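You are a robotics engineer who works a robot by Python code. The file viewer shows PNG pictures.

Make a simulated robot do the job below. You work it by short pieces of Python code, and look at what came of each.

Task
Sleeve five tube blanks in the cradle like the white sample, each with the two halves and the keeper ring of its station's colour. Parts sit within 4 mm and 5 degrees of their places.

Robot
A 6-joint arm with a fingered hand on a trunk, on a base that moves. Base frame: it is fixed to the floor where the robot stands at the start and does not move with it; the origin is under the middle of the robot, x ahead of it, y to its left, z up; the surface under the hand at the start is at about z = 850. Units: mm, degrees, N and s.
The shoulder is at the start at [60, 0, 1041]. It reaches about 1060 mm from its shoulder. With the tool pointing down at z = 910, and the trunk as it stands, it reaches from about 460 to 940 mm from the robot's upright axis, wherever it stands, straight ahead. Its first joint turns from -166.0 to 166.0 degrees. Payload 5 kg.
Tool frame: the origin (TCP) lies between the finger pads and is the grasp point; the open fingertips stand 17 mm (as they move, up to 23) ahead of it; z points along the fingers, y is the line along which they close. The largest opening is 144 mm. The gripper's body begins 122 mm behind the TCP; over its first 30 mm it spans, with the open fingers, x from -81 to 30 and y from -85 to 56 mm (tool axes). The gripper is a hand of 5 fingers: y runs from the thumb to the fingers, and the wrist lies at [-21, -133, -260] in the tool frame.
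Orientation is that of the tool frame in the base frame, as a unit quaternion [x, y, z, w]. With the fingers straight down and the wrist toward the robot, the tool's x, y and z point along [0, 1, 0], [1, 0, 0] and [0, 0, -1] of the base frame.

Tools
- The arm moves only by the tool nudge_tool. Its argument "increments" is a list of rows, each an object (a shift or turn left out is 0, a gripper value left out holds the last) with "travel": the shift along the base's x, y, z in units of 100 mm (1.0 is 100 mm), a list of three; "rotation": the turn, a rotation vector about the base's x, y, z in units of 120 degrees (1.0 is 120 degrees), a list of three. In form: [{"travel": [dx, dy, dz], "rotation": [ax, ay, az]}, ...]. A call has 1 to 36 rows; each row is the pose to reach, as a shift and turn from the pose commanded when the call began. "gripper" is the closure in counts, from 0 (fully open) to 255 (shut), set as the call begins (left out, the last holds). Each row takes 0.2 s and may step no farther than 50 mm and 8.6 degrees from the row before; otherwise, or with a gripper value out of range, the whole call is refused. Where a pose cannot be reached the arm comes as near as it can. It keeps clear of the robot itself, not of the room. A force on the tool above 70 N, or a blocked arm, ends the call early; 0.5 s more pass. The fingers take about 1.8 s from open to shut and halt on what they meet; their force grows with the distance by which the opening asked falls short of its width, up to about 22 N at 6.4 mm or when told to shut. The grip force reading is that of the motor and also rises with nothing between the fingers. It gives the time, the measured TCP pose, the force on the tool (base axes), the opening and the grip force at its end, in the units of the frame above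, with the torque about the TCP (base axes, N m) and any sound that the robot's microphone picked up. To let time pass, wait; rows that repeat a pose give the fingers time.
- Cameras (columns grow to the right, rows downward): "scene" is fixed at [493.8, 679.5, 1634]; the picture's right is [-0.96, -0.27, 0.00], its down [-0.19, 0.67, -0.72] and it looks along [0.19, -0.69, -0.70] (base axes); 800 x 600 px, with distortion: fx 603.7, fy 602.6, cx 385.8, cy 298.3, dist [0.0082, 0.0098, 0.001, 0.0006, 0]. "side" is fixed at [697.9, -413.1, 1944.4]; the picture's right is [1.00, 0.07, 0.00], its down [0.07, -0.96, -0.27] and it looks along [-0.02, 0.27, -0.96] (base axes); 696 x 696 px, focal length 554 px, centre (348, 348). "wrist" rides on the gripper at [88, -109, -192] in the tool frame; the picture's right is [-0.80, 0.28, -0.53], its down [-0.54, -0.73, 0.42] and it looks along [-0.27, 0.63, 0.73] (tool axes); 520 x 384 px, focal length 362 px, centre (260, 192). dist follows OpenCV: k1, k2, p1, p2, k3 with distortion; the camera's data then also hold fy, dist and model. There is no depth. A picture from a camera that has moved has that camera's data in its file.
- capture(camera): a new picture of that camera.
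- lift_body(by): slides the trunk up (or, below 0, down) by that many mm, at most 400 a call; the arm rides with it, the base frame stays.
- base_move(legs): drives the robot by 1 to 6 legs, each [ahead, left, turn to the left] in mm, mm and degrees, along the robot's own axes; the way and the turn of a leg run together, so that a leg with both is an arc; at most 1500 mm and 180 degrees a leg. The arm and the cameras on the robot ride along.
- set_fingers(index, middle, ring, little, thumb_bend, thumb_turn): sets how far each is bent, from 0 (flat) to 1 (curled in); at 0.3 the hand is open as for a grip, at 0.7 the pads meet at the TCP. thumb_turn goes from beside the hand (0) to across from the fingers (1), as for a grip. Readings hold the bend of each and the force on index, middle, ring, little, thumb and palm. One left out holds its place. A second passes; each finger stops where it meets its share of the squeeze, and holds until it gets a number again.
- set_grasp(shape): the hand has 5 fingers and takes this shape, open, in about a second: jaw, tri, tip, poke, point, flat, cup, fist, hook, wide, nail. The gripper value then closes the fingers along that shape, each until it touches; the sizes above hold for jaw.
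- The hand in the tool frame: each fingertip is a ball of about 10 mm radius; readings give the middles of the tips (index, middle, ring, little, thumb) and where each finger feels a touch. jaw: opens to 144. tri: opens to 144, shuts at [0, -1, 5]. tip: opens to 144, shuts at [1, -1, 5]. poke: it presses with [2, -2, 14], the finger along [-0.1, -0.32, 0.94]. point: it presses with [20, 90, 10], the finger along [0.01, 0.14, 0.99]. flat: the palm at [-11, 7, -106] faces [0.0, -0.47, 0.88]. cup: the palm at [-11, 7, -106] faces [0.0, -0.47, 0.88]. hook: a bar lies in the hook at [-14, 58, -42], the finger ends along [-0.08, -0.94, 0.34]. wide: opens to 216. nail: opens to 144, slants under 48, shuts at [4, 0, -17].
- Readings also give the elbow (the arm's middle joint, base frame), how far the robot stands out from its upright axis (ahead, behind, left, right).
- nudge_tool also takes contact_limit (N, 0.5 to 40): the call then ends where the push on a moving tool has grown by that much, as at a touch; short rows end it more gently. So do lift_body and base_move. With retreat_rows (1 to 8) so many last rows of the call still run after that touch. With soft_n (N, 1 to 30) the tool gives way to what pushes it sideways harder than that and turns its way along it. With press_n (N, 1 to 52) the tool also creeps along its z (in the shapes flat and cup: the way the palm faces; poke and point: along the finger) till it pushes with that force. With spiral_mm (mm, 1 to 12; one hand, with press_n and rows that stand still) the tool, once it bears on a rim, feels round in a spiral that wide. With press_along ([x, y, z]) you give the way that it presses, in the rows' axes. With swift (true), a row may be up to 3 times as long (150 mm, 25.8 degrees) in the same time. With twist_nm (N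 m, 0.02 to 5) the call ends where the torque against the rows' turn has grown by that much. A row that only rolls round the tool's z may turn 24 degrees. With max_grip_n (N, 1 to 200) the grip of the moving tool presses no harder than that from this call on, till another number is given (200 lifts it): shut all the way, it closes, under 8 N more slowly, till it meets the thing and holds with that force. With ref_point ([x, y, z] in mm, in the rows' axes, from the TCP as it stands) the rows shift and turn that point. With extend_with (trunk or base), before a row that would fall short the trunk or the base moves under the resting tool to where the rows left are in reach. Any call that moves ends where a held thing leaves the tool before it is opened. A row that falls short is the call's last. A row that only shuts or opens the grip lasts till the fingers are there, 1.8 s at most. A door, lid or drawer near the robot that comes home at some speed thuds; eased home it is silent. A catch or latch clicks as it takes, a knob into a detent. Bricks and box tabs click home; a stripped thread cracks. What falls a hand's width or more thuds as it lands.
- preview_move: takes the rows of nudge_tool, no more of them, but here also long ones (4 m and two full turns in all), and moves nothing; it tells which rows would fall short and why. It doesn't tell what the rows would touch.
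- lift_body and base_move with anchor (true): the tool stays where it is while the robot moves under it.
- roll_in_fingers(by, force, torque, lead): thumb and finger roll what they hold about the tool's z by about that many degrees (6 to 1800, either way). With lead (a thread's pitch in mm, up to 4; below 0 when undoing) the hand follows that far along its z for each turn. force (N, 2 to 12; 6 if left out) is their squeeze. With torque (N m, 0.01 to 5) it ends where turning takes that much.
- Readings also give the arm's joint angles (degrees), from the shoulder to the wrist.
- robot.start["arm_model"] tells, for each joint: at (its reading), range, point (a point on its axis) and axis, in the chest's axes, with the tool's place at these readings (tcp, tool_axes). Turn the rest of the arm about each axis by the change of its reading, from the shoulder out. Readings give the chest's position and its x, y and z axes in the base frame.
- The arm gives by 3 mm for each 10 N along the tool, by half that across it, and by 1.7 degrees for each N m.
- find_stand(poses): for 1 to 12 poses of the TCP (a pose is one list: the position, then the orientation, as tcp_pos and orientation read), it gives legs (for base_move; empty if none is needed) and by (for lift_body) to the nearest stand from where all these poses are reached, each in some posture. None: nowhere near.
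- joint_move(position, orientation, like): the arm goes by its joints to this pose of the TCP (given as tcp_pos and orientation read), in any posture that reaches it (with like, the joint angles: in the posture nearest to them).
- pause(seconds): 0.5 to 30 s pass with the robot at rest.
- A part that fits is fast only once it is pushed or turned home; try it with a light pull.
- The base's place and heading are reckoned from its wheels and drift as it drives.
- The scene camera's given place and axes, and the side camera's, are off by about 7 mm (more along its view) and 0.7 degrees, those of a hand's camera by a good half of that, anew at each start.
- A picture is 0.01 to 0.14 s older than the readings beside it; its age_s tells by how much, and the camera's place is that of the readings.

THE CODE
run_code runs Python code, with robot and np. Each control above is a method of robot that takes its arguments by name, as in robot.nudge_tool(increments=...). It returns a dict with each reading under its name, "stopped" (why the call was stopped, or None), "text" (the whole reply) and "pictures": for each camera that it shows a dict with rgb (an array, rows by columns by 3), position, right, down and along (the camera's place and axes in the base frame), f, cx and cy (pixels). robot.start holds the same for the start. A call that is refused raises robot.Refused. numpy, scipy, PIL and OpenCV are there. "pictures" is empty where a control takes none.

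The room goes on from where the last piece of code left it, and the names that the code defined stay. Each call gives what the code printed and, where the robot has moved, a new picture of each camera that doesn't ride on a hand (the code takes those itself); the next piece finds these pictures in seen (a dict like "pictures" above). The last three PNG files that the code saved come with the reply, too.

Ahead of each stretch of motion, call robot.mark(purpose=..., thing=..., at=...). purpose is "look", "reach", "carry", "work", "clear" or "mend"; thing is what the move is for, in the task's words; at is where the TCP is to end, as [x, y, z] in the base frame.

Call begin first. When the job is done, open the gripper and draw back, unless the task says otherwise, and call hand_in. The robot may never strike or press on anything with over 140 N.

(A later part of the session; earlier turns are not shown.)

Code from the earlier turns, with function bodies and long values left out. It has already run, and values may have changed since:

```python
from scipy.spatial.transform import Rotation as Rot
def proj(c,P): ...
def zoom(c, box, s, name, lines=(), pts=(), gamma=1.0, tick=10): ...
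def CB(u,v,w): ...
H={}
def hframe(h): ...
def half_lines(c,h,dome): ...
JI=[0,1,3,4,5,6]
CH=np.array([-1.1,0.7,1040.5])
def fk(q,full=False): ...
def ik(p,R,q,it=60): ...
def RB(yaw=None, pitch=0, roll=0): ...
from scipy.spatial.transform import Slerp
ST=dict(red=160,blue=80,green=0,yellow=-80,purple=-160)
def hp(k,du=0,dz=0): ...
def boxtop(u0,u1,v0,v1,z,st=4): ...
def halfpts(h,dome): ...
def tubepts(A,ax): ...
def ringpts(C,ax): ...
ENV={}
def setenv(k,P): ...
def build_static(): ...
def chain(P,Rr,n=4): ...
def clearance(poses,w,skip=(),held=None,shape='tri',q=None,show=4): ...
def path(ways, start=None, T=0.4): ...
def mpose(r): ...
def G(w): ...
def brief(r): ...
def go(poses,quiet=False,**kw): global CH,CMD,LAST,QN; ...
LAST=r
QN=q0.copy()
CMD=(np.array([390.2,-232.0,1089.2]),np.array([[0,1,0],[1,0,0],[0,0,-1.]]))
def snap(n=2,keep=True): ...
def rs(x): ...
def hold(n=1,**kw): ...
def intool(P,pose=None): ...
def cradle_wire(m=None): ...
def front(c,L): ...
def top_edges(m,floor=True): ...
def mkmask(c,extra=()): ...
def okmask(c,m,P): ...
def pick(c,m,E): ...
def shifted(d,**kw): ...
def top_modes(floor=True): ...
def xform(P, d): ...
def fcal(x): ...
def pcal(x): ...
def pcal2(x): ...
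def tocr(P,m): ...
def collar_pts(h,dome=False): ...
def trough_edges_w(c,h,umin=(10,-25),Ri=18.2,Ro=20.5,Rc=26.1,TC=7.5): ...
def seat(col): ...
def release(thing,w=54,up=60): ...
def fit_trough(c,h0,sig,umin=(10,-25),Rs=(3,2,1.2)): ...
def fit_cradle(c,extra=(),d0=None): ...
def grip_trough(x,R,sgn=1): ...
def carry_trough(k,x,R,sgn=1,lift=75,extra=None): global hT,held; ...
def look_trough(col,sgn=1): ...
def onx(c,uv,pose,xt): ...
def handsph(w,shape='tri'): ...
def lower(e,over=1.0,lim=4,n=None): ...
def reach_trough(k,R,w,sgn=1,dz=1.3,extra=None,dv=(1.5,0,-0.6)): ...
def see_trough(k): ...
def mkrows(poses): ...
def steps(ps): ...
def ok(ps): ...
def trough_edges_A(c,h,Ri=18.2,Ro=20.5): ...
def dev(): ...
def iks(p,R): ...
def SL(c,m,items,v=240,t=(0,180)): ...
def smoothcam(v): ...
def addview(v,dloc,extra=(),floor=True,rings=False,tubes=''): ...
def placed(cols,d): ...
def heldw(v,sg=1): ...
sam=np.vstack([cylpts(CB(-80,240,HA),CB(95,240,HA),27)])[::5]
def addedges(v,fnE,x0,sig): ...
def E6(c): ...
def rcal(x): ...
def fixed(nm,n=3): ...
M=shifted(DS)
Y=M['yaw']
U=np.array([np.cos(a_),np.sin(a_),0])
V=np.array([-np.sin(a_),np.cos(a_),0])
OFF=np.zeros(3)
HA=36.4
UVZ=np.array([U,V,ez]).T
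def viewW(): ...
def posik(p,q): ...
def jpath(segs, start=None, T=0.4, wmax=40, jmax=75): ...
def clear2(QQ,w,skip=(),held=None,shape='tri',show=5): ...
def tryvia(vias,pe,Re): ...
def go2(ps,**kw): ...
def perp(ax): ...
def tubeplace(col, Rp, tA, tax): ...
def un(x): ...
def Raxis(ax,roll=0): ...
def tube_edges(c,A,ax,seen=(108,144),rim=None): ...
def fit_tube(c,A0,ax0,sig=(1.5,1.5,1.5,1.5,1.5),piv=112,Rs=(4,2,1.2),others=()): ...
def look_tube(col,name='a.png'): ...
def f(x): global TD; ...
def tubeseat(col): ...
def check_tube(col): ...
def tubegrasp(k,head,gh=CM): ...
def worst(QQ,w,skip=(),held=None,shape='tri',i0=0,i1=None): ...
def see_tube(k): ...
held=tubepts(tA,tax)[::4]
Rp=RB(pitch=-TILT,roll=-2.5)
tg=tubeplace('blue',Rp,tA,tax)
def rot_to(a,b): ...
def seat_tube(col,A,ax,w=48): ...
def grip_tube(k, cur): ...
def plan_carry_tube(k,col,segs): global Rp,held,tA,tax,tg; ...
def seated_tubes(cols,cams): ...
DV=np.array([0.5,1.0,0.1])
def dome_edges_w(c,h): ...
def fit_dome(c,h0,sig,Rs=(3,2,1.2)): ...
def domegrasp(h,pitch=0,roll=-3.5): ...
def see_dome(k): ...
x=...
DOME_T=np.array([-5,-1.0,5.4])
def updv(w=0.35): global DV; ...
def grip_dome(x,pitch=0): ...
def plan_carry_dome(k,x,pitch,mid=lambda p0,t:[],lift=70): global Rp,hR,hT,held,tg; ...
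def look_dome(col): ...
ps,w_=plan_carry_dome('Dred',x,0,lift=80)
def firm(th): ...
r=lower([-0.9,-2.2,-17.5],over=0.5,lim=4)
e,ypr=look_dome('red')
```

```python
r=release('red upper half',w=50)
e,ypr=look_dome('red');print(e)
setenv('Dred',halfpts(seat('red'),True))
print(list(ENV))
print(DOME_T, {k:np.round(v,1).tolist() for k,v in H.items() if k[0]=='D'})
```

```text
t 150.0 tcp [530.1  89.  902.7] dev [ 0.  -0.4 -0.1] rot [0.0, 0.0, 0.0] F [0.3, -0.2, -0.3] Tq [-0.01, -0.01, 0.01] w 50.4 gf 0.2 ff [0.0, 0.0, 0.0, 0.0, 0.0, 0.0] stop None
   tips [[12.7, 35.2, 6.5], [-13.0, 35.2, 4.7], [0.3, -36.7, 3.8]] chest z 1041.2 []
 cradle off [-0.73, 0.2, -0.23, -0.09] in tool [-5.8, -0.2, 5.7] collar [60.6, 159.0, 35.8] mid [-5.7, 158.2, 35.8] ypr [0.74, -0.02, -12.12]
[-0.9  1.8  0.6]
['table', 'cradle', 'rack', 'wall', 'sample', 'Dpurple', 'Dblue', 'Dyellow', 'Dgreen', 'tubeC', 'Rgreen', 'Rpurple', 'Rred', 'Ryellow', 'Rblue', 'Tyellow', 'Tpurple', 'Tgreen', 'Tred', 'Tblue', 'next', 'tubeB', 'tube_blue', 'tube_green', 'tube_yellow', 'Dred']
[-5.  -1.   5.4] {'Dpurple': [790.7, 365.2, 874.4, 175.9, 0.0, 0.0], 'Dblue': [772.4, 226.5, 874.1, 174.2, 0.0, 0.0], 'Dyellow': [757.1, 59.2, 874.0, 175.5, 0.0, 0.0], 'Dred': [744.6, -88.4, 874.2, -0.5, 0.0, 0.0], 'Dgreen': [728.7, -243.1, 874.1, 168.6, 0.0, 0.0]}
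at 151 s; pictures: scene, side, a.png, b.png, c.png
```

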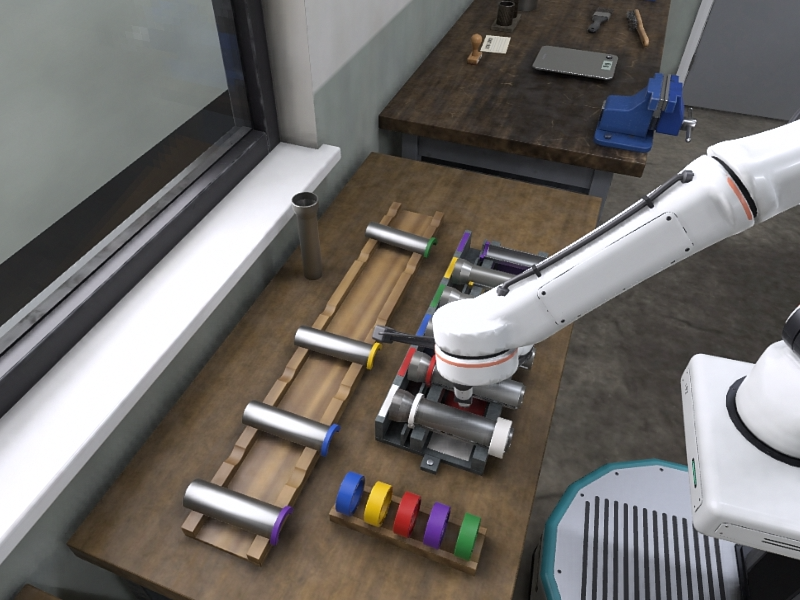

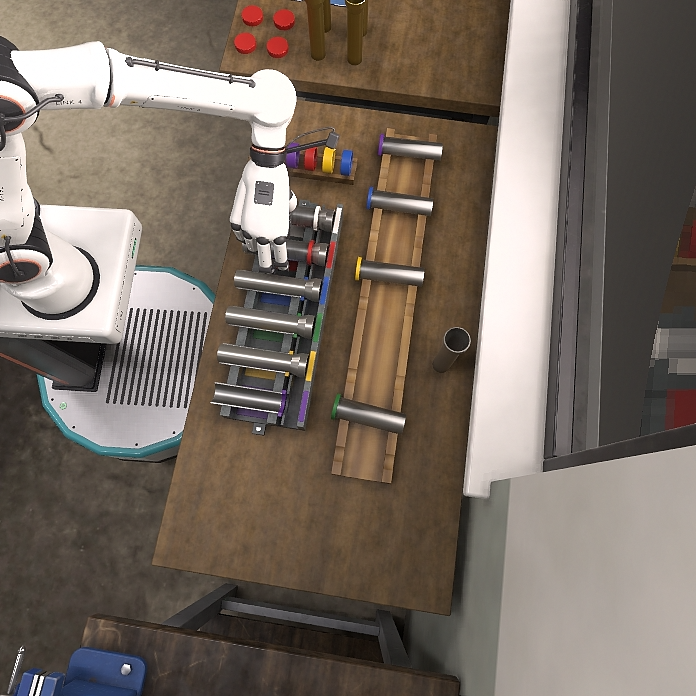

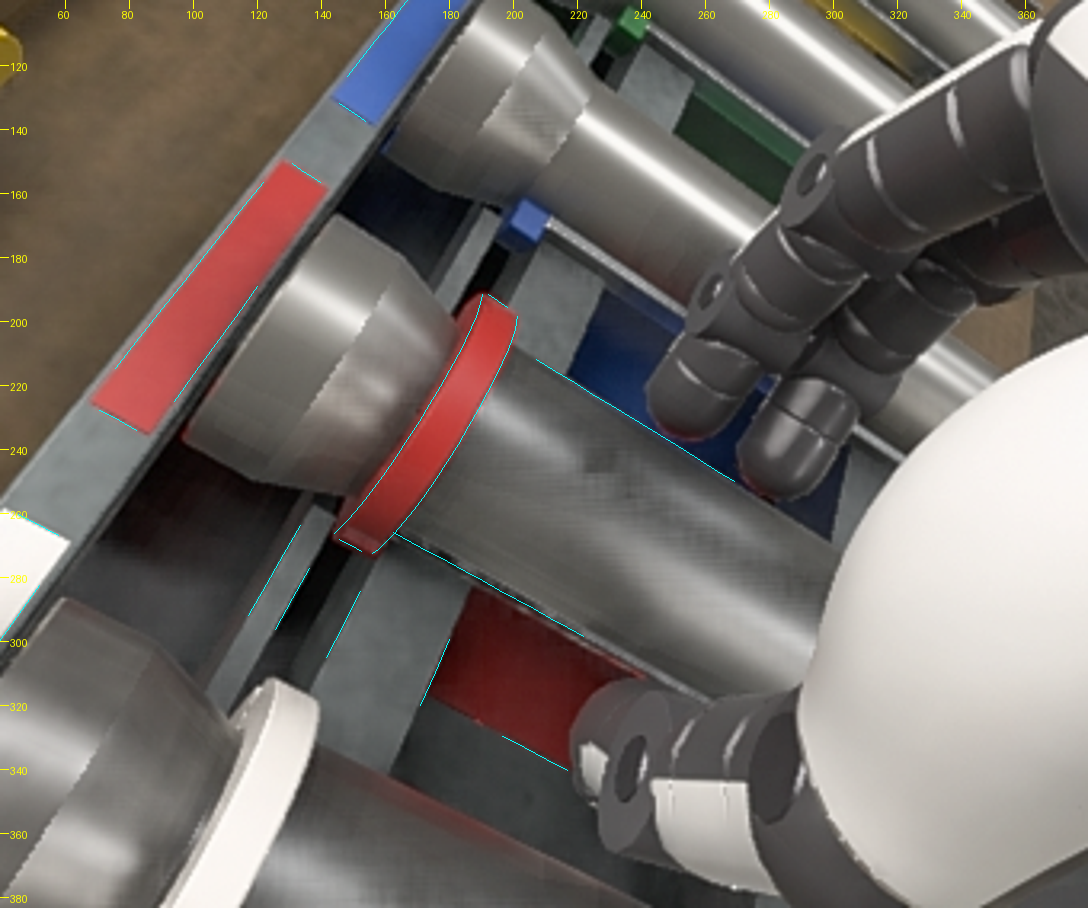

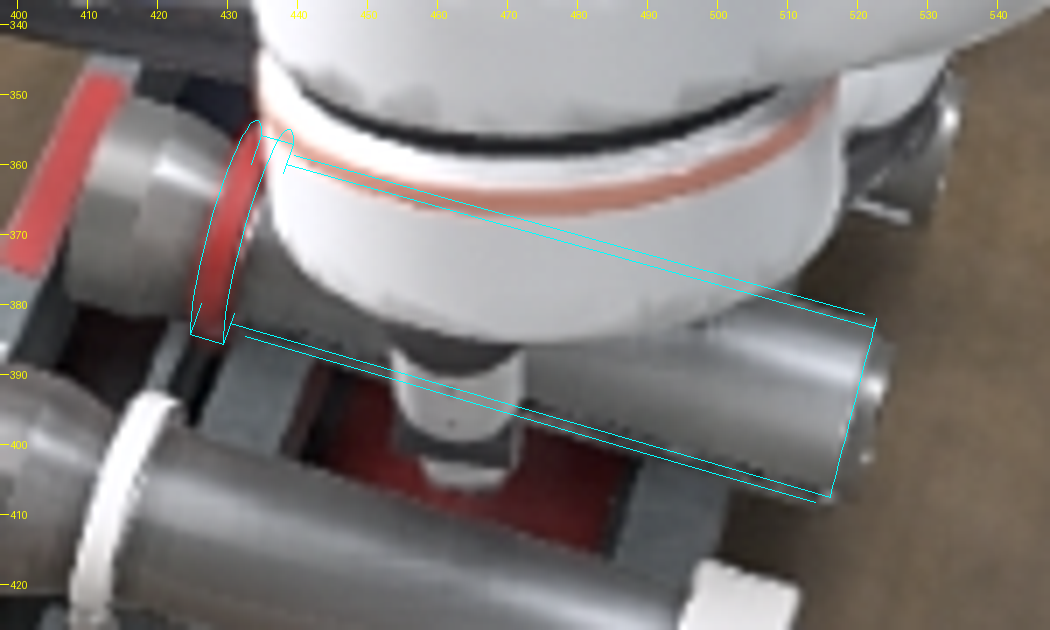

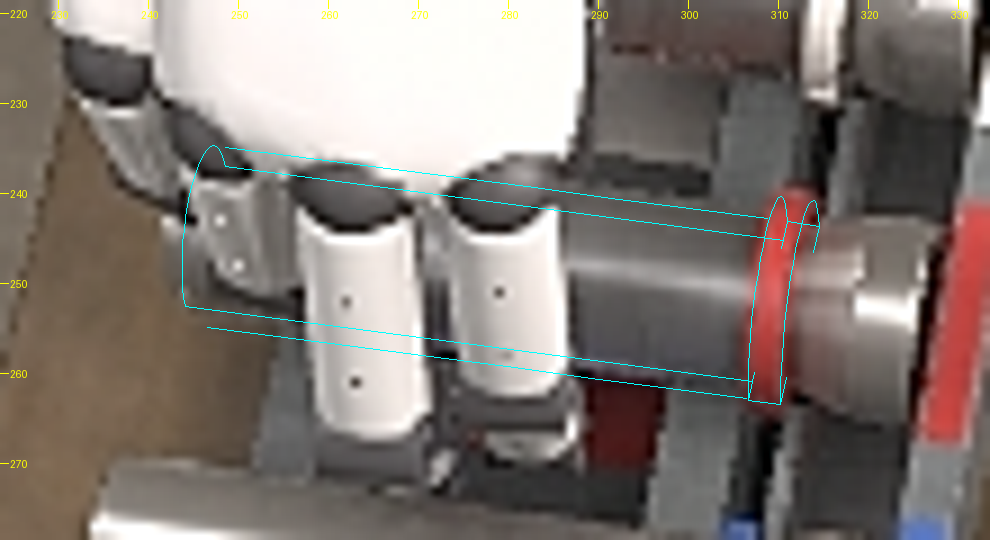

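```python
setenv('next',None);setenv('tubeB',None);setenv('tube_red',tubepts(*tubeseat('red')))
def slerpR(R0,R1,t): return Slerp([0,1],Rot.from_matrix([R0,R1]))(t).as_matrix()
def plan_reach_dome(k,pitch=0,zmid=1000,midoff=(0,0,0),w=52):
    g,R=domegrasp(H[k],pitch);gc=g-DV;p0=CMD[0];y1=H[k][3];y0=Y
    a=p0+[0,0,30];b=p0+[6,0,65];e=gc+[-8,0,75]
    mid=(b+e)/2;mid[2]=zmid;mid+=midoff
    ps,QQ=jpath([('L',a,None,90),('L',b,RB(y0+6,roll=-3.5),170),('L',mid,RB((y0+y1)/2,roll=-3.5),220),('L',e,RB(y1-5,pitch=pitch,roll=-3.5),220),('L',gc+[0,0,45],R,130),('L',gc+[0,0,20],R,80)],wmax=41,jmax=95)
    clear2(QQ,w,show=8);w_=worst(QQ,w,i0=3);print(' worst',w_)
    return ps,w_,g
ps,w_,g=plan_reach_dome('Dblue');ok(ps)
```

```text
rows 29 q min [ -29.    5.   50.  -68.   28. -115.] max [ -6.  54. 111.  26. 102. 105.] | near: [('tube_blue', (4.4, 0.0, [-12.0, 57.0, -9.0])), ('Dred', (5.2, 0.0, [0.0, -37.0, 4.0])), ('Tred', (5.3, 0.0, [0.0, -37.0, 4.0])), ('tube_red', (8.3, 0.0, [0.0, -37.0, 4.0])), ('sample', (8.6, 0.0, [0.0, -45.0, -13.0])), ('Tblue', (9.0, 0.0, [-12.0, 46.0, -2.0])), ('Dblue', (10.9, 28.0, [12.0, 35.0, 6.0])), ('cradle', (17.7, 0.0, [-12.0, 35.0, 6.0]))]
 worst 10.9
  every row is in reach (np.float64(23.2), np.float64(8.06))
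at 151 s; pictures: scene, side
```

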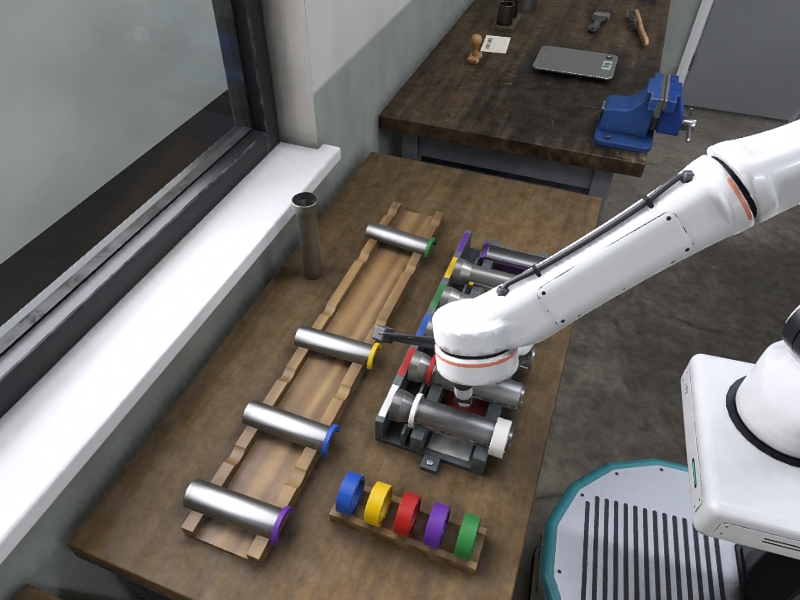

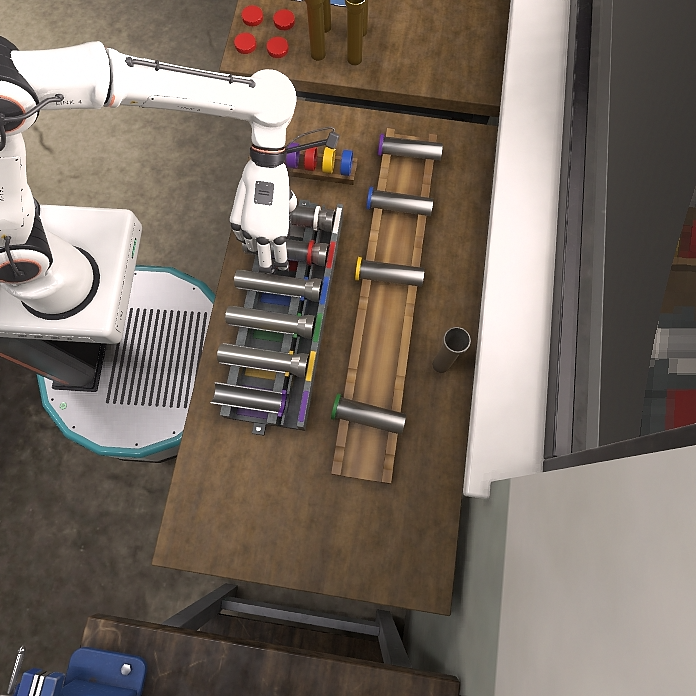

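```python
robot.mark(purpose='reach',thing='blue upper half',at=g.round(1).tolist())
r=go2(ps)
x=see_dome('Dblue')
```

```text
t 156.8 tcp [766.7 223.7 899.3] dev [-0.6 -2.9 -0.1] rot [0.07, 0.17, 0.18] F [0.2, 0.0, -0.6] Tq [0.02, -0.03, 0.02] w 50.4 gf 0.1 ff [0.0, 0.0, 0.0, 0.0, 0.1, 0.0] stop None
   tips [[12.7, 35.2, 6.5], [-13.0, 35.2, 4.7], [0.3, -36.7, 3.8]] chest z 1039.0 []
 dome off [1.35, 1.58, -2.82, -0.34, 0.05, 0.04]
at 157 s; pictures: scene, side, b.png
```

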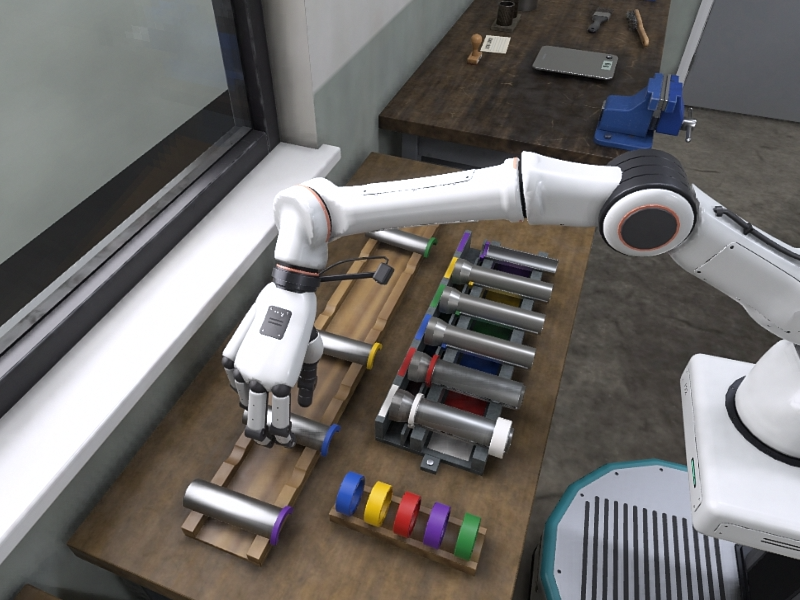

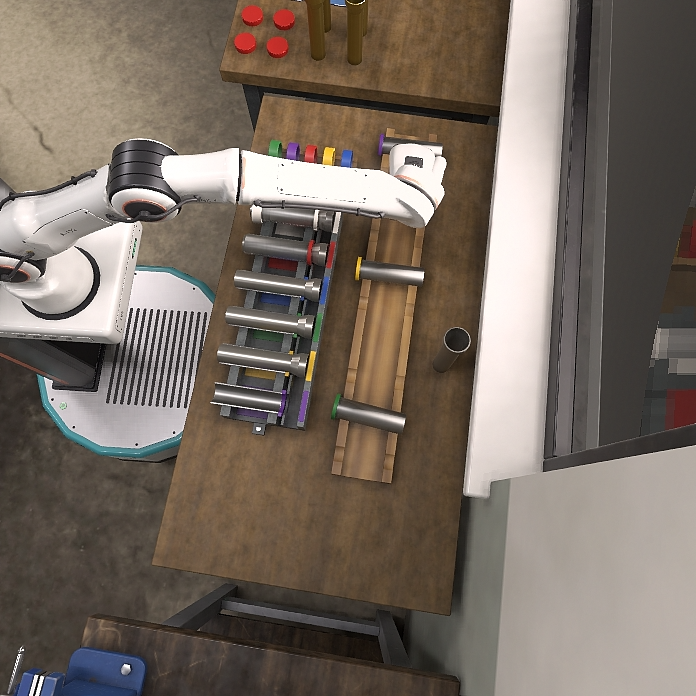

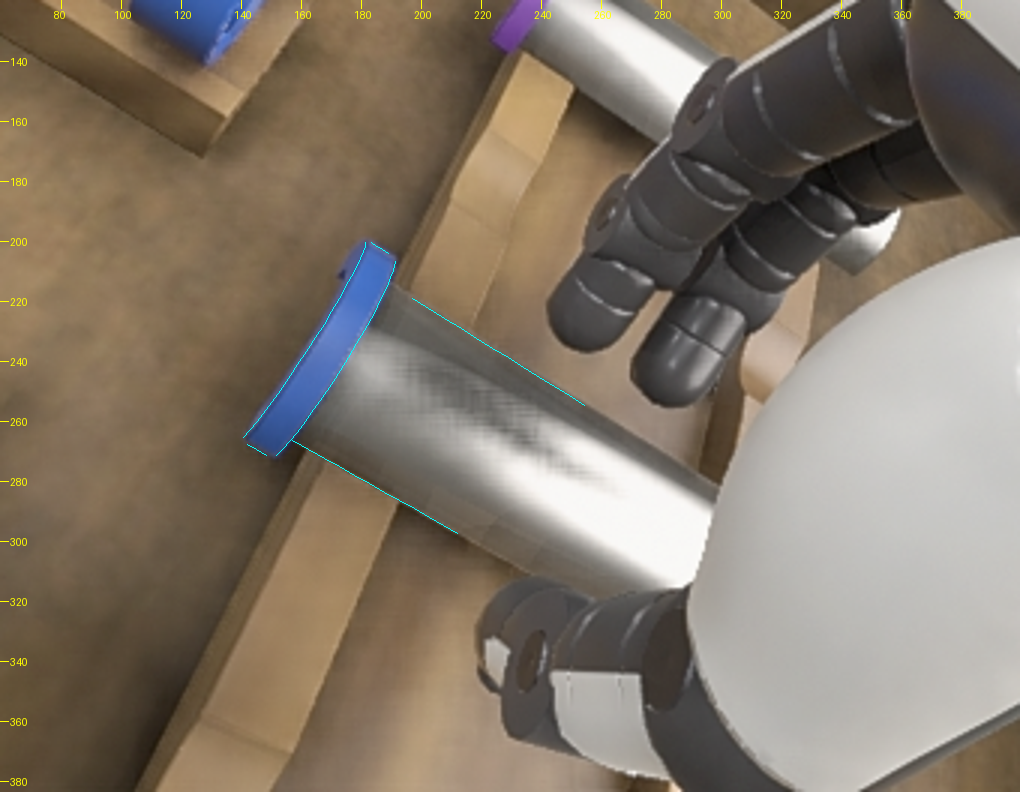

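```python
v,c=viewW();x=fit_dome(c,H['Dblue'].copy(),[1.5,1.5,.02,.4,.1,.2]);print((x-H['Dblue']).round(2))
p,R=mpose(LAST);print('cam in tool (measured)',(R.T@(np.array(v['position'])-p)).round(1),'cam in commanded',(CMD[1].T@(np.array(v['position'])-CMD[0])).round(1))
print('fk',fk(QN)[0].round(1),p,CMD[0].round(1))
print(LAST['text'])
```

```text
[ 0.6 -0.3 -0.  -0.3  0.   3.5]
cam in tool (measured) [  87.3 -108.7 -190.6] cam in commanded [  86.7 -112.1 -190.9]
fk [766.3 223.3 899.2] [766.7 223.7 899.3] [767.3 226.6 899.4]
time_s: 156.8
tcp_pos: [766.7, 223.7, 899.3]
orientation: [0.049, 0.998, 0.031, 0.0]
force: [0.2, 0.0, -0.6]
torque: [0.02, -0.03, 0.02]
width: 50.4
gripper_force: 0.1
shape: tri
bend: [0.56, 0.57, 0.95, 0.96, 0.56, 1.0]
finger forces: [0.0, 0.0, 0.0, 0.0, 0.1, 0.0]
fingertips: [[12.7, 35.2, 6.5], [-13.0, 35.2, 4.7], [-34.9, -9.1, -78.1], [-50.9, -11.2, -88.0], [0.3, -36.7, 3.8]]
joint angles: [-5.8, 53.5, 0.0, 51.4, 17.8, 84.6, -115.7]
elbow: [366.5, 30.6, 1219.9]
joints allow a turn about the tool's z of: [60.0, -10.0]
trunk travel left (down, up): [-450.0, 140.0]
robot x, y, heading: [-2.5, -0.2, 0.2]
stands out: [857.0, 319.0, 319.0, 319.0]
chest position: [2.2, 0.5, 1039.0]
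chest axes: [[1.0, 0.0, -0.0018], [0.0, 1.0, -0.0008], [0.0018, 0.0008, 1.0]]
at 157 s; pictures: none, as the robot has not moved
```

```python
DVB=DV.copy()
def devnow():
    p,R=mpose(LAST);return (0.6*p+0.4*fk(QN)[0])-CMD[0]
def see_dome(k):
    v,c=viewW();x=fit_dome(c,H[k].copy(),[1.5,1.5,.02,.4,.05,.02]);print(' dome off',(x-H[k]).round(2).tolist(),'dev',devnow().round(1))
    zoom(c,(60,120,400,384),3,'b.png',lines=[proj(c,e[1]) for e in dome_edges_w(c,x)],gamma=0.8,tick=20);return x
def grip_dome(x,pitch=0):
    global DV
    DV=devnow();g,R=domegrasp(x,pitch)
    r=go(path([(g-DV,R,60)],T=0.2));updv(.5)
    r=hold(gripper=255,max_grip_n=12);print(' at',(mpose(r)[0]-g).round(1));return r
x=see_dome('Dblue')
r=grip_dome(x)
```

```text
dome off [0.57, 0.09, -0.0, -0.31, 0.01, 0.0] dev [-0.8 -3.1 -0.2]
 t 157.7 tcp [767.8 228.9 880. ] dev [-1.1 -1.9  0.3] rot [-0.16, 0.2, -0.08] F [0.5, 0.3, -0.6] Tq [0.03, 0.02, 0.03] w 50.4 gf 0.0 ff [0.0, 0.1, 0.0, 0.0, 0.0, 0.0] stop None
   tips [[12.7, 35.2, 6.5], [-13.0, 35.2, 4.7], [0.3, -36.7, 3.8]] chest z 1038.9 []
 t 159.0 tcp [768.  228.8 880.3] dev [-0.9 -2.   0.6] rot [-0.04, 0.31, -0.08] F [0.1, 0.1, 0.4] Tq [0.02, -0.01, 0.0] w 35.9 gf 12.2 ff [6.0, 5.4, 0.0, 0.0, 11.2, 0.0] stop None
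   tips [[12.3, 28.3, 5.9], [-11.6, 28.2, 6.6], [-0.2, -30.1, 3.6]] chest z 1038.9 ['touch: [[12.0, 20.3, 7.1], [-12.9, 19.9, 5.2], -, -, [0.6, -20.4, 3.7]]']
 at [-0.1  1.1  0.8]
at 159 s; pictures: scene, side, b.png
```

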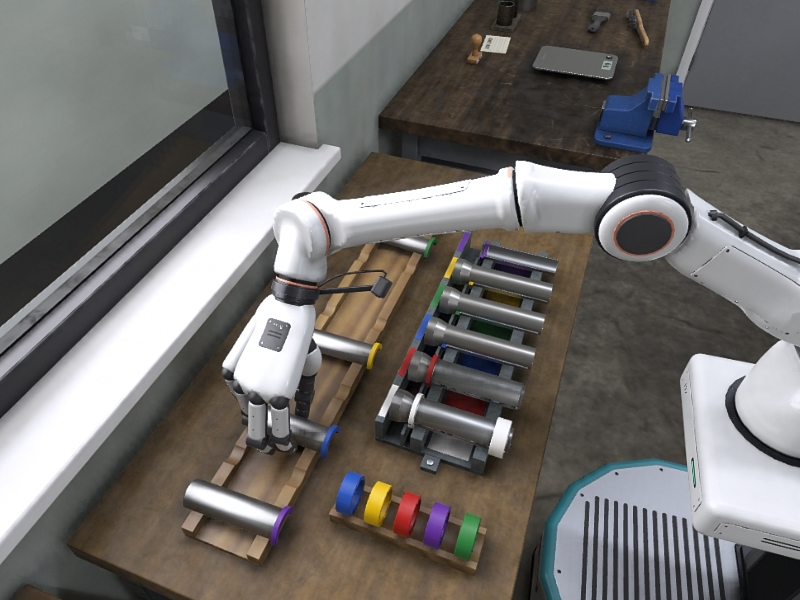

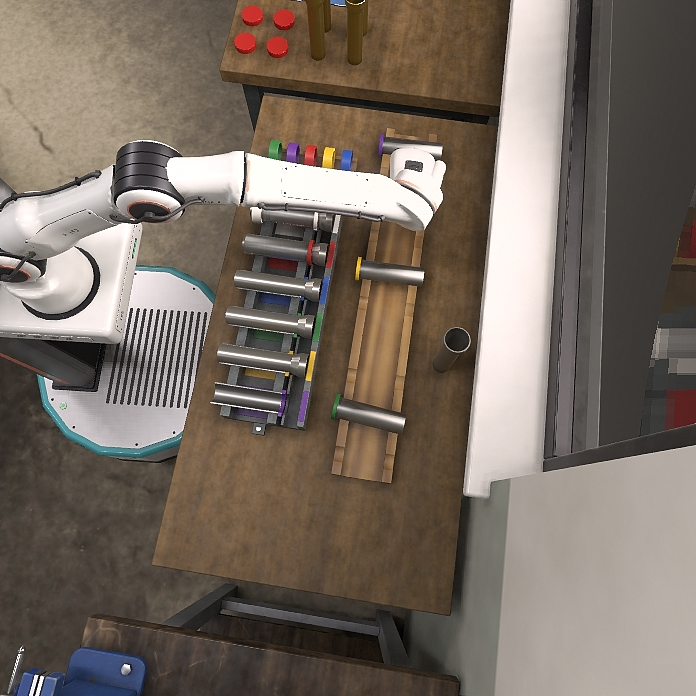

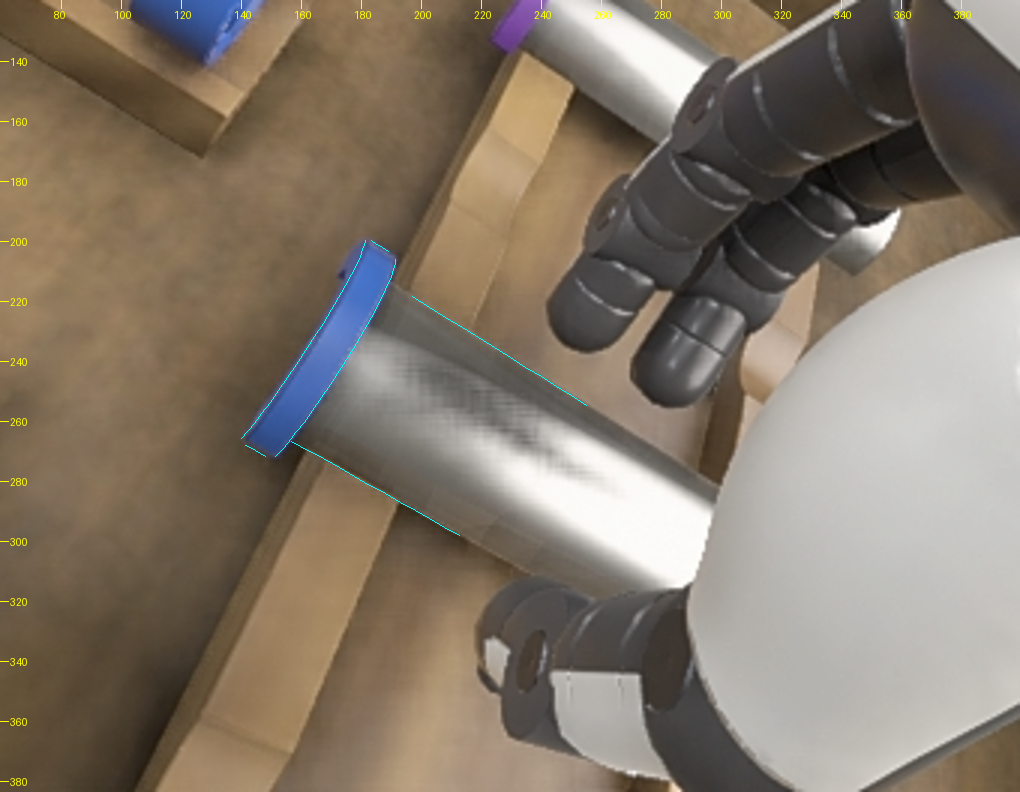

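```python
def midtip():
    t=np.array(LAST['fingertips'],float);return ((t[0,1]+t[1,1])/2+t[4,1])/2
def plan_carry_dome(k,x,pitch,zmid=1000,midoff=(0,0,0),lift=60):
    global held,hT,hR,tg,Rp,DV
    col=k[1:];p,R=CMD[0]+DV,CMD[1]
    hT=intool(x[:3],(p,R));dy=midtip()-hT[1];hT[1]+=dy
    held=intool(halfpts(x,True),(p,R))[::3]+[0,dy,0];hR=R.T@np.array(hframe(x)[1:]).T;setenv(k,None)
    Rp=UVZ@hR.T;tg=seat(col)[:3]-Rp@hT;t=tg-DVB;p0=CMD[0];d=t-p0;d[2]=0;d/=np.linalg.norm(d);y0=x[3];y1=Y
    b=p0+[0,0,lift]+8*d;e=t+[0,0,68]-8*d;mid=(b+e)/2;mid[2]=zmid;mid+=midoff
    ps,QQ=jpath([('L',p0+[0,0,22],None,70),('L',b,RB(y0-4,pitch=pitch,roll=-3.5),160),('L',mid,RB((y0+y1)/2,roll=-3.5),210),('L',e,RB(y1+5,roll=-3.5),210),('L',t+[0,0,40],Rp,120),('L',t+[0,0,16],Rp,70)],wmax=41,jmax=95)
    clear2(QQ,40,held=held,show=8);w_=worst(QQ,40,held=held,i0=3,i1=-4);print(' worst',w_,'hT',hT.round(1))
    return ps,w_
def look_dome(col,free=False):
    v,c=viewW();p,R=mpose(LAST)
    d,L=fit_cradle(c,[held@R.T+p,sam]+[tubepts(*tubeseat(k_))[::7] for k_ in ST if 'tube_'+k_ in ENV]+[halfpts(seat(k_),True)[::3] for k_ in ST if k_ in DONE]+placed(list(ST),OFF),np.zeros(4));m=shifted(d)
    h0=np.r_[p+R@hT,Y,0,0];x=fit_dome(c,h0,[2,1,.03,1,1,1.0])
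    C,a,b,n=hframe(x);cc=tocr(C+66.25*a,m);mid=tocr(C,m)
    print(' cradle off',d.round(2).tolist(),'in tool',intool(C).round(1).tolist(),'collar',cc.round(1).tolist(),'mid',mid.round(1).tolist(),'ypr',(x[3:]-[m['yaw'],0,0]).round(2).tolist(),'| by arm',tocr(p+R@hT,M).round(1).tolist(),'dev',devnow().round(1).tolist())
    zoom(c,(40,100,380,384),3.2,'a.png',lines=L+[proj(c,e[1]) for e in dome_edges_w(c,x)],gamma=0.8,tick=20)
    return np.array([59.7-cc[0],ST[col]-mid[1],HA-mid[2]]),x[3:]-[m['yaw'],0,0]
DONE=['red']
ps,w_=plan_carry_dome('Dblue',x,0)
if w_>8 and ok(ps) and firm(9):
    robot.mark(purpose='carry',thing='blue upper half',at=tg.round(1).tolist())
    r=go2(ps);DV=DVB.copy()
    e,ypr=look_dome('blue');print(e)
```

```text
rows 29 q min [ -22.    2.   51.  -68.   28. -115.] max [ -6.  55. 115.  28.  96. 103.] | near: [('held-rack', (4.4, 0.0)), ('tube_blue', (5.5, 28.0, [0.0, -31.0, 4.0])), ('held-tube_blue', (7.7, 28.0)), ('Tblue', (7.8, 28.0, [0.0, -31.0, 4.0])), ('rack', (13.2, 0.0, [12.0, 29.0, 6.0])), ('held-Tblue', (15.9, 28.0)), ('tube_green', (16.2, 28.0, [-12.0, 51.0, -9.0])), ('table', (17.1, 0.0, [0.0, -31.0, 4.0]))]
 worst 40.3 hT [-5.2 -0.9  5.6]
  every row is in reach (np.float64(22.2), np.float64(8.16))
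 t 165.5 tcp [519.5   6.4 919.4] dev [-2.1 -3.  -0. ] rot [-0.39, 0.21, 0.12] F [0.3, -0.5, -2.1] Tq [-0.01, 0.02, 0.03] w 35.8 gf 12.4 ff [5.1, 5.8, 0.0, 0.0, 11.4, 0.0] stop None
   tips [[12.7, 26.9, 6.2], [-11.6, 28.2, 6.6], [-0.8, -30.0, 3.8]] chest z 1041.8 ['touch: [[13.0, 19.8, 5.7], [-11.6, 19.7, 5.9], -, -, [-0.4, -21.4, 4.5]]']
 cradle off [-0.2, 0.59, -1.24, 0.0] in tool [-3.5, -1.4, 5.6] collar [59.8, 76.7, 51.8] mid [-6.4, 75.6, 53.5] ypr [0.96, 1.44, -0.04] | by arm [-8.4, 75.7, 52.3] dev [-1.8, -3.2, 0.9]
[ -0.1   4.4 -17.1]
at 165 s; pictures: scene, side, a.png
```

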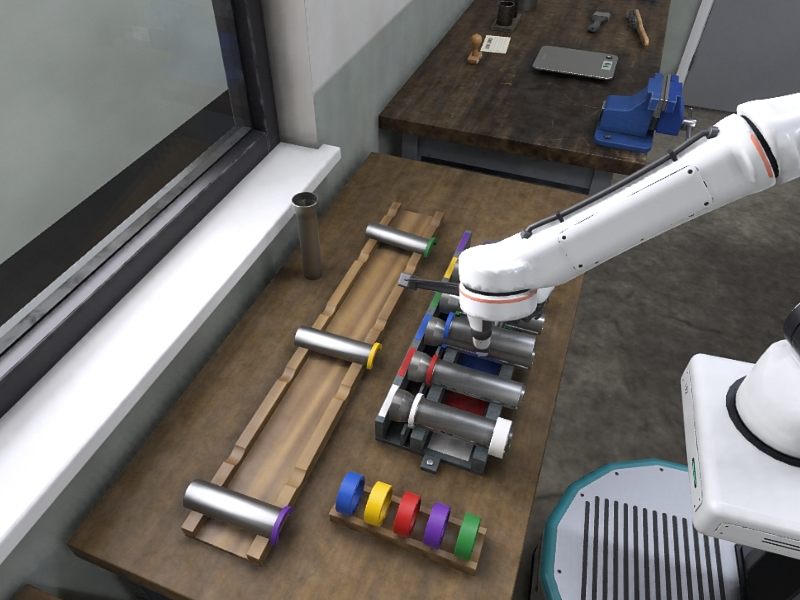

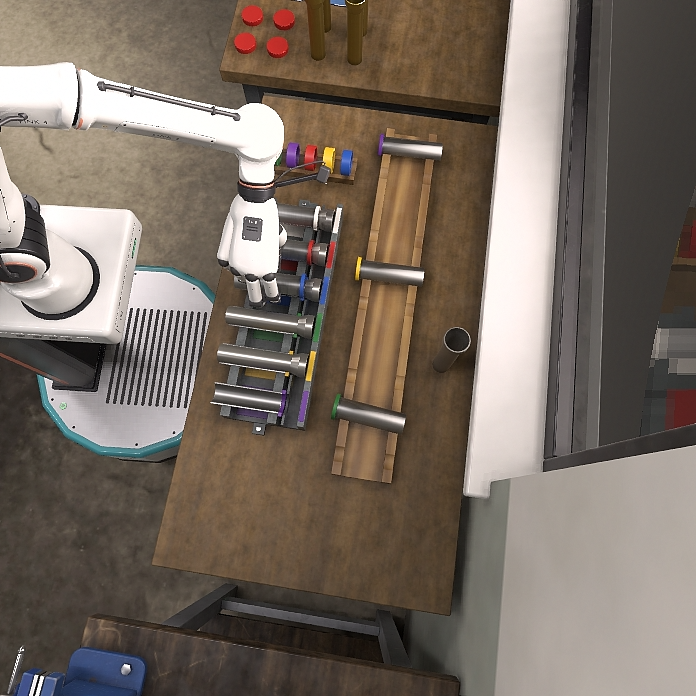

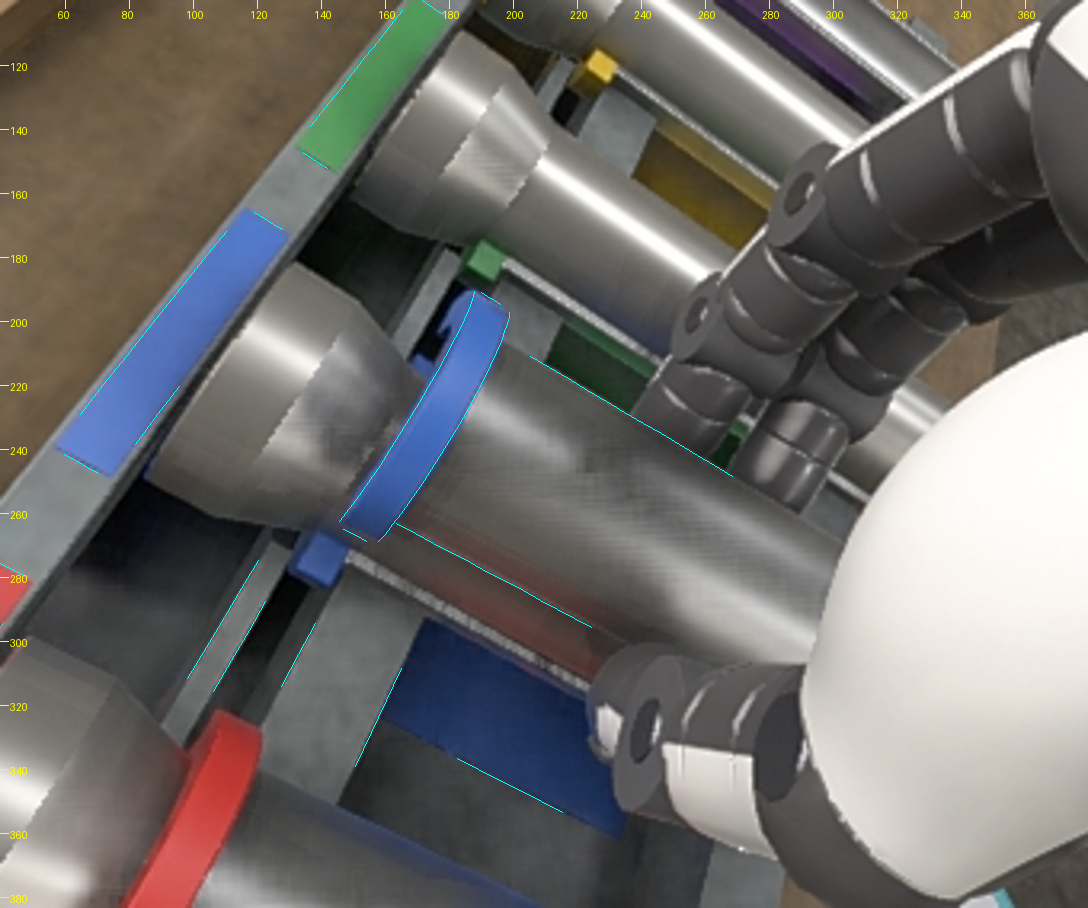

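```python
import re
def go(poses,quiet=False,**kw):
    global CMD,LAST,QN,CH
    for i in range(0,len(poses),36):
        ps=poses[i:i+36];c0=CMD
        r=robot.nudge_tool(increments=mkrows(ps),**kw);LAST=r
        QN=np.array(r['joint angles'])[JI];CH=np.array(r['chest position'],float)
        CMD=ps[-1]
        if not quiet or r['stopped']: brief(r)
        if r['stopped']:
            m_=re.search(r'row (\d+)',str(r['stopped']))
            if m_ and "row's line" in str(r['stopped']):
                n=int(m_.group(1));a=([c0]+list(ps))[n-1];b=ps[n-1];d=b[0]-a[0]
                t=np.clip((mpose(r)[0]-DV-a[0])@d/max(d@d,1e-9),0,1) if d@d>1e-6 else 1
                CMD=(a[0]+t*d,slerpR(a[1],b[1],t))
            else: CMD=(mpose(r)[0]-DV,mpose(r)[1])
            break
    return r
DV=devnow()
r=lower([0.6,4.0,-16.5],over=0.5,lim=4)
e,ypr=look_dome('blue');print(e)
```

```text
t 166.8 tcp [521.3  10.9 904.1] dev [-1.3 -2.5  1.7] rot [-0.05, 0.08, 0.0] F [-0.7, -0.1, 1.0] Tq [0.01, 0.03, -0.08] w 35.1 gf 12.1 ff [6.2, 5.1, 0.0, 0.0, 11.4, 0.0] stop None
   tips [[13.1, 28.1, 6.0], [-11.6, 28.2, 6.6], [-0.4, -29.6, 3.7]] chest z 1041.9 ['touch: [[13.3, 20.4, 5.6], [-12.2, 20.0, 6.0], -, -, [0.7, -21.7, 4.6]]']
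   tcp in cradle [-1.79, 79.84, 42.59]
 cradle off [-0.29, 0.28, 0.06, -0.08] in tool [-3.6, 0.0, 5.6] collar [61.1, 79.8, 36.7] mid [-5.2, 79.2, 36.9] ypr [0.55, 0.17, -4.14] | by arm [-7.0, 80.4, 37.0] dev [-1.4, -2.5, 2.4]
[-1.4  0.8 -0.5]
at 167 s; pictures: scene, side, a.png
```

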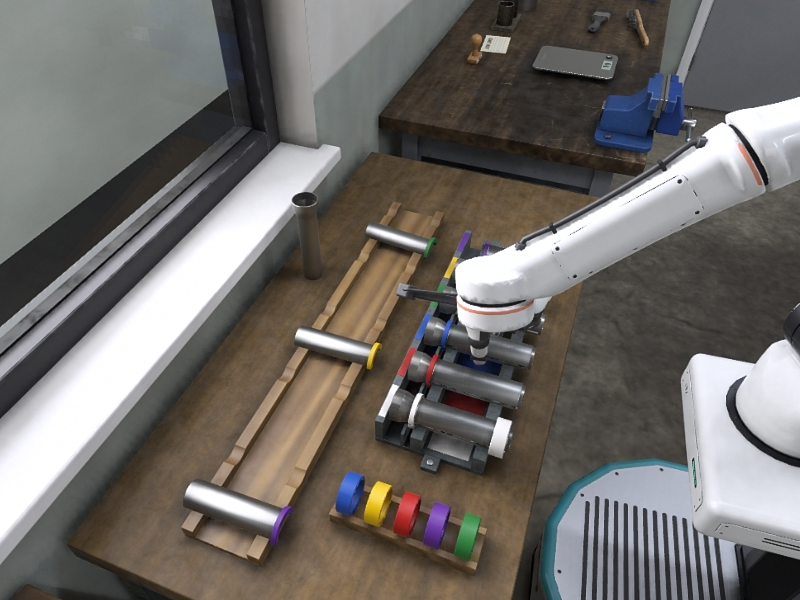

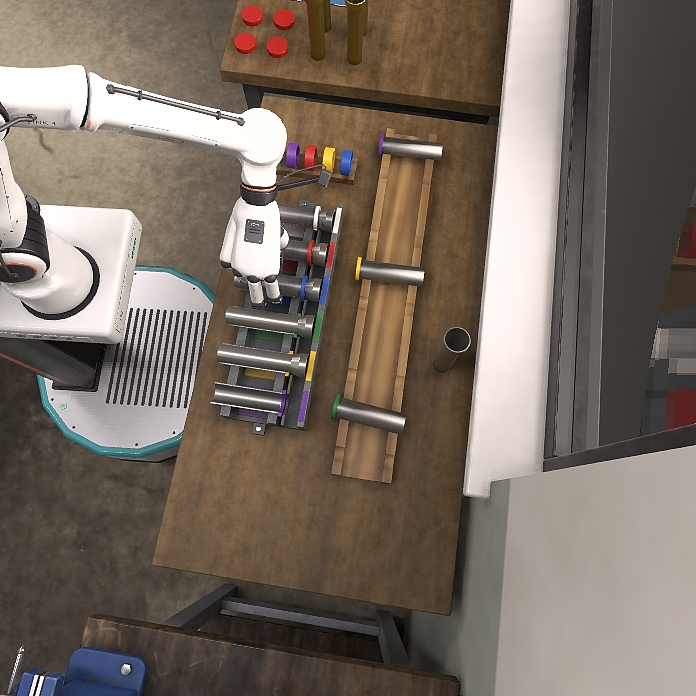

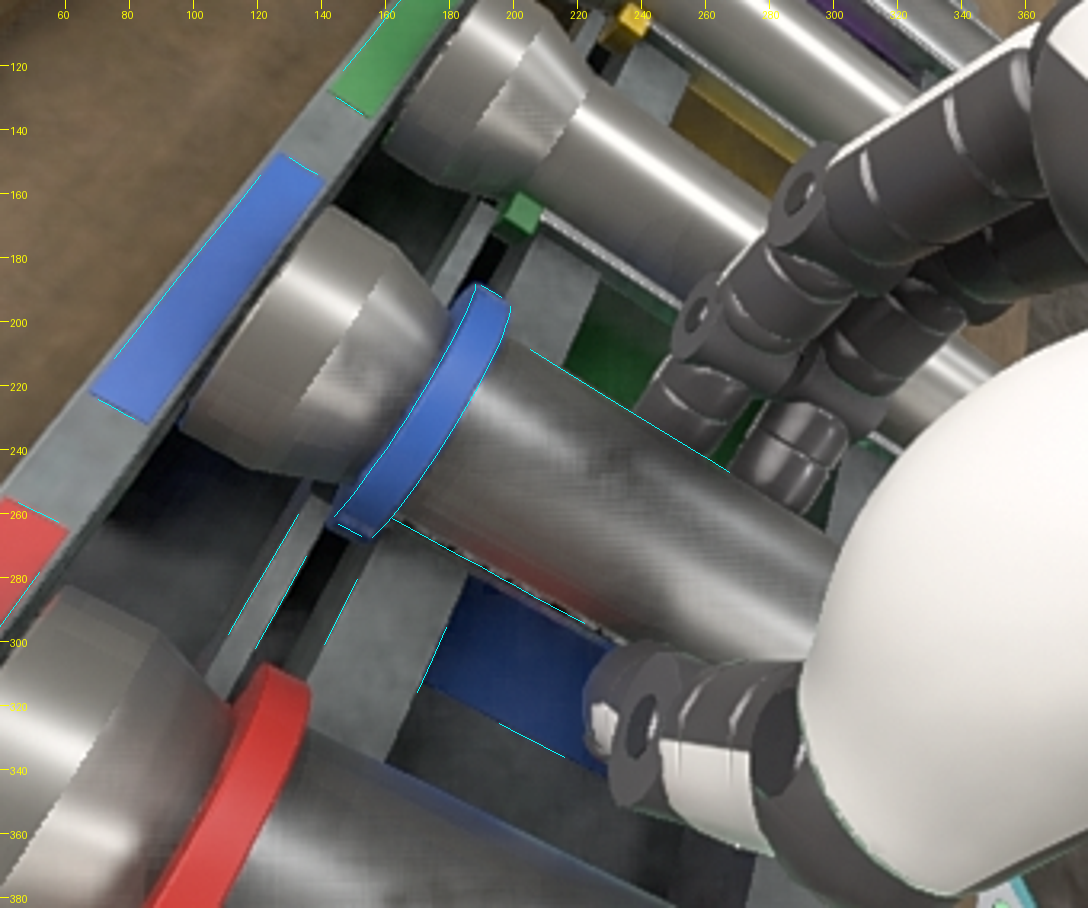

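```python
r=release('blue upper half',w=50)
e,ypr=look_dome('blue');print(e)
setenv('Dblue',halfpts(seat('blue'),True));DONE.append('blue')
DV=devnow();DV[2]=0.3;DVB=DV.copy();print(DV)
for pt in (-10,-5,0,5,8,12):
    g,R=domegrasp(H['Dgreen'],pt);q,e_=ik(g,R,[-30,50,55,20,85,-115]);q2,e2=ik(g+[0,0,70],R,q);print(pt,q.round(),round(e_,1),q2.round(),round(e2,1),(g+R@[-21,-133,-260]).round())
print(robot.start['arm_model'])
```

```text
t 168.6 tcp [519.9  10.9 904.4] dev [-2.7 -2.5  2. ] rot [-0.05, 0.2, 0.11] F [-0.4, 0.6, -0.2] Tq [-0.01, -0.01, 0.0] w 50.1 gf 0.0 ff [0.1, 0.0, 0.0, 0.0, 0.0, 0.0] stop None
   tips [[12.1, 35.0, 5.6], [-12.1, 35.8, 5.8], [0.2, -36.2, 3.1]] chest z 1041.9 []
 cradle off [-1.42, 0.38, 0.42, -0.07] in tool [-3.7, 0.2, 5.7] collar [60.7, 79.4, 36.5] mid [-5.5, 78.9, 36.9] ypr [0.44, 0.31, -5.37] | by arm [-8.4, 80.3, 37.3] dev [-2.5, -2.4, 2.3]
[-1.   1.1 -0.5]
[-2.5 -2.4  0.3]
-10 [  32.   56.   51.   10.  100. -153.] 0.0 [  32.   53.   45.    6.  109. -152.] 0.0 [ 670. -382. 1131.]
-5 [  32.   62.   39.    4.  110. -151.] 0.0 [  32.   61.   31.   -2.  121. -151.] 0.0 [ 692. -387. 1132.]
0 [  31.   75.   15.   -7.  128. -151.] 0.0 [  31.   70.   15.  -10.  134. -151.] 10.9 [ 715. -391. 1131.]
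5 [  30.   78.   10.  -11.  135. -150.] 19.6 [  30.   73.   10.  -14.  140. -150.] 27.8 [ 738. -396. 1128.]
8 [  30.   80.    7.  -14.  139. -150.] 29.2 [  30.   75.    7.  -16.  144. -150.] 37.1 [ 751. -398. 1125.]
12 [  30.   82.    4.  -17.  144. -149.] 41.5 [  30.   78.    4.  -19.  149. -149.] 49.0 [ 769. -401. 1121.]
{'at': [51.99, -20.75, 0.0, 121.27, 14.23, 69.69, -83.42], 'range': [[-164.0, 164.0], [-84.0, 118.0], [0.0, 0.0], [2.0, 147.0], [-164.0, 164.0], [-164.0, 164.0], [-172.0, 172.0]], 'point': [[59.9, 0.0, -171.4], [59.9, 0.0, 0.2], [36.7, 29.6, 99.5], [5.2, 69.9, 344.9], [89.1, -37.4, 359.4], [258.0, -253.5, 308.5], [300.2, -253.5, 252.6]], 'axis': [[0.0001, 0.0, -1.0], [0.7879, 0.6158, 0.0001], [0.0, 0.0, 0.0], [0.7879, 0.6158, 0.0001], [0.6055, -0.7747, -0.1825], [0.9881, 0.0988, 0.118], [0.6016, -0.0004, -0.7988]], 'slides': [False, False, False, False, False, False, False], 'tcp': [391.3, -232.3, 48.3], 'tool_axes': [[0.0004, 1.0, -0.0003], [1.0, -0.0004, -0.0002], [-0.0002, -0.0003, -1.0]]}
at 170 s; pictures: scene, side, a.png
```

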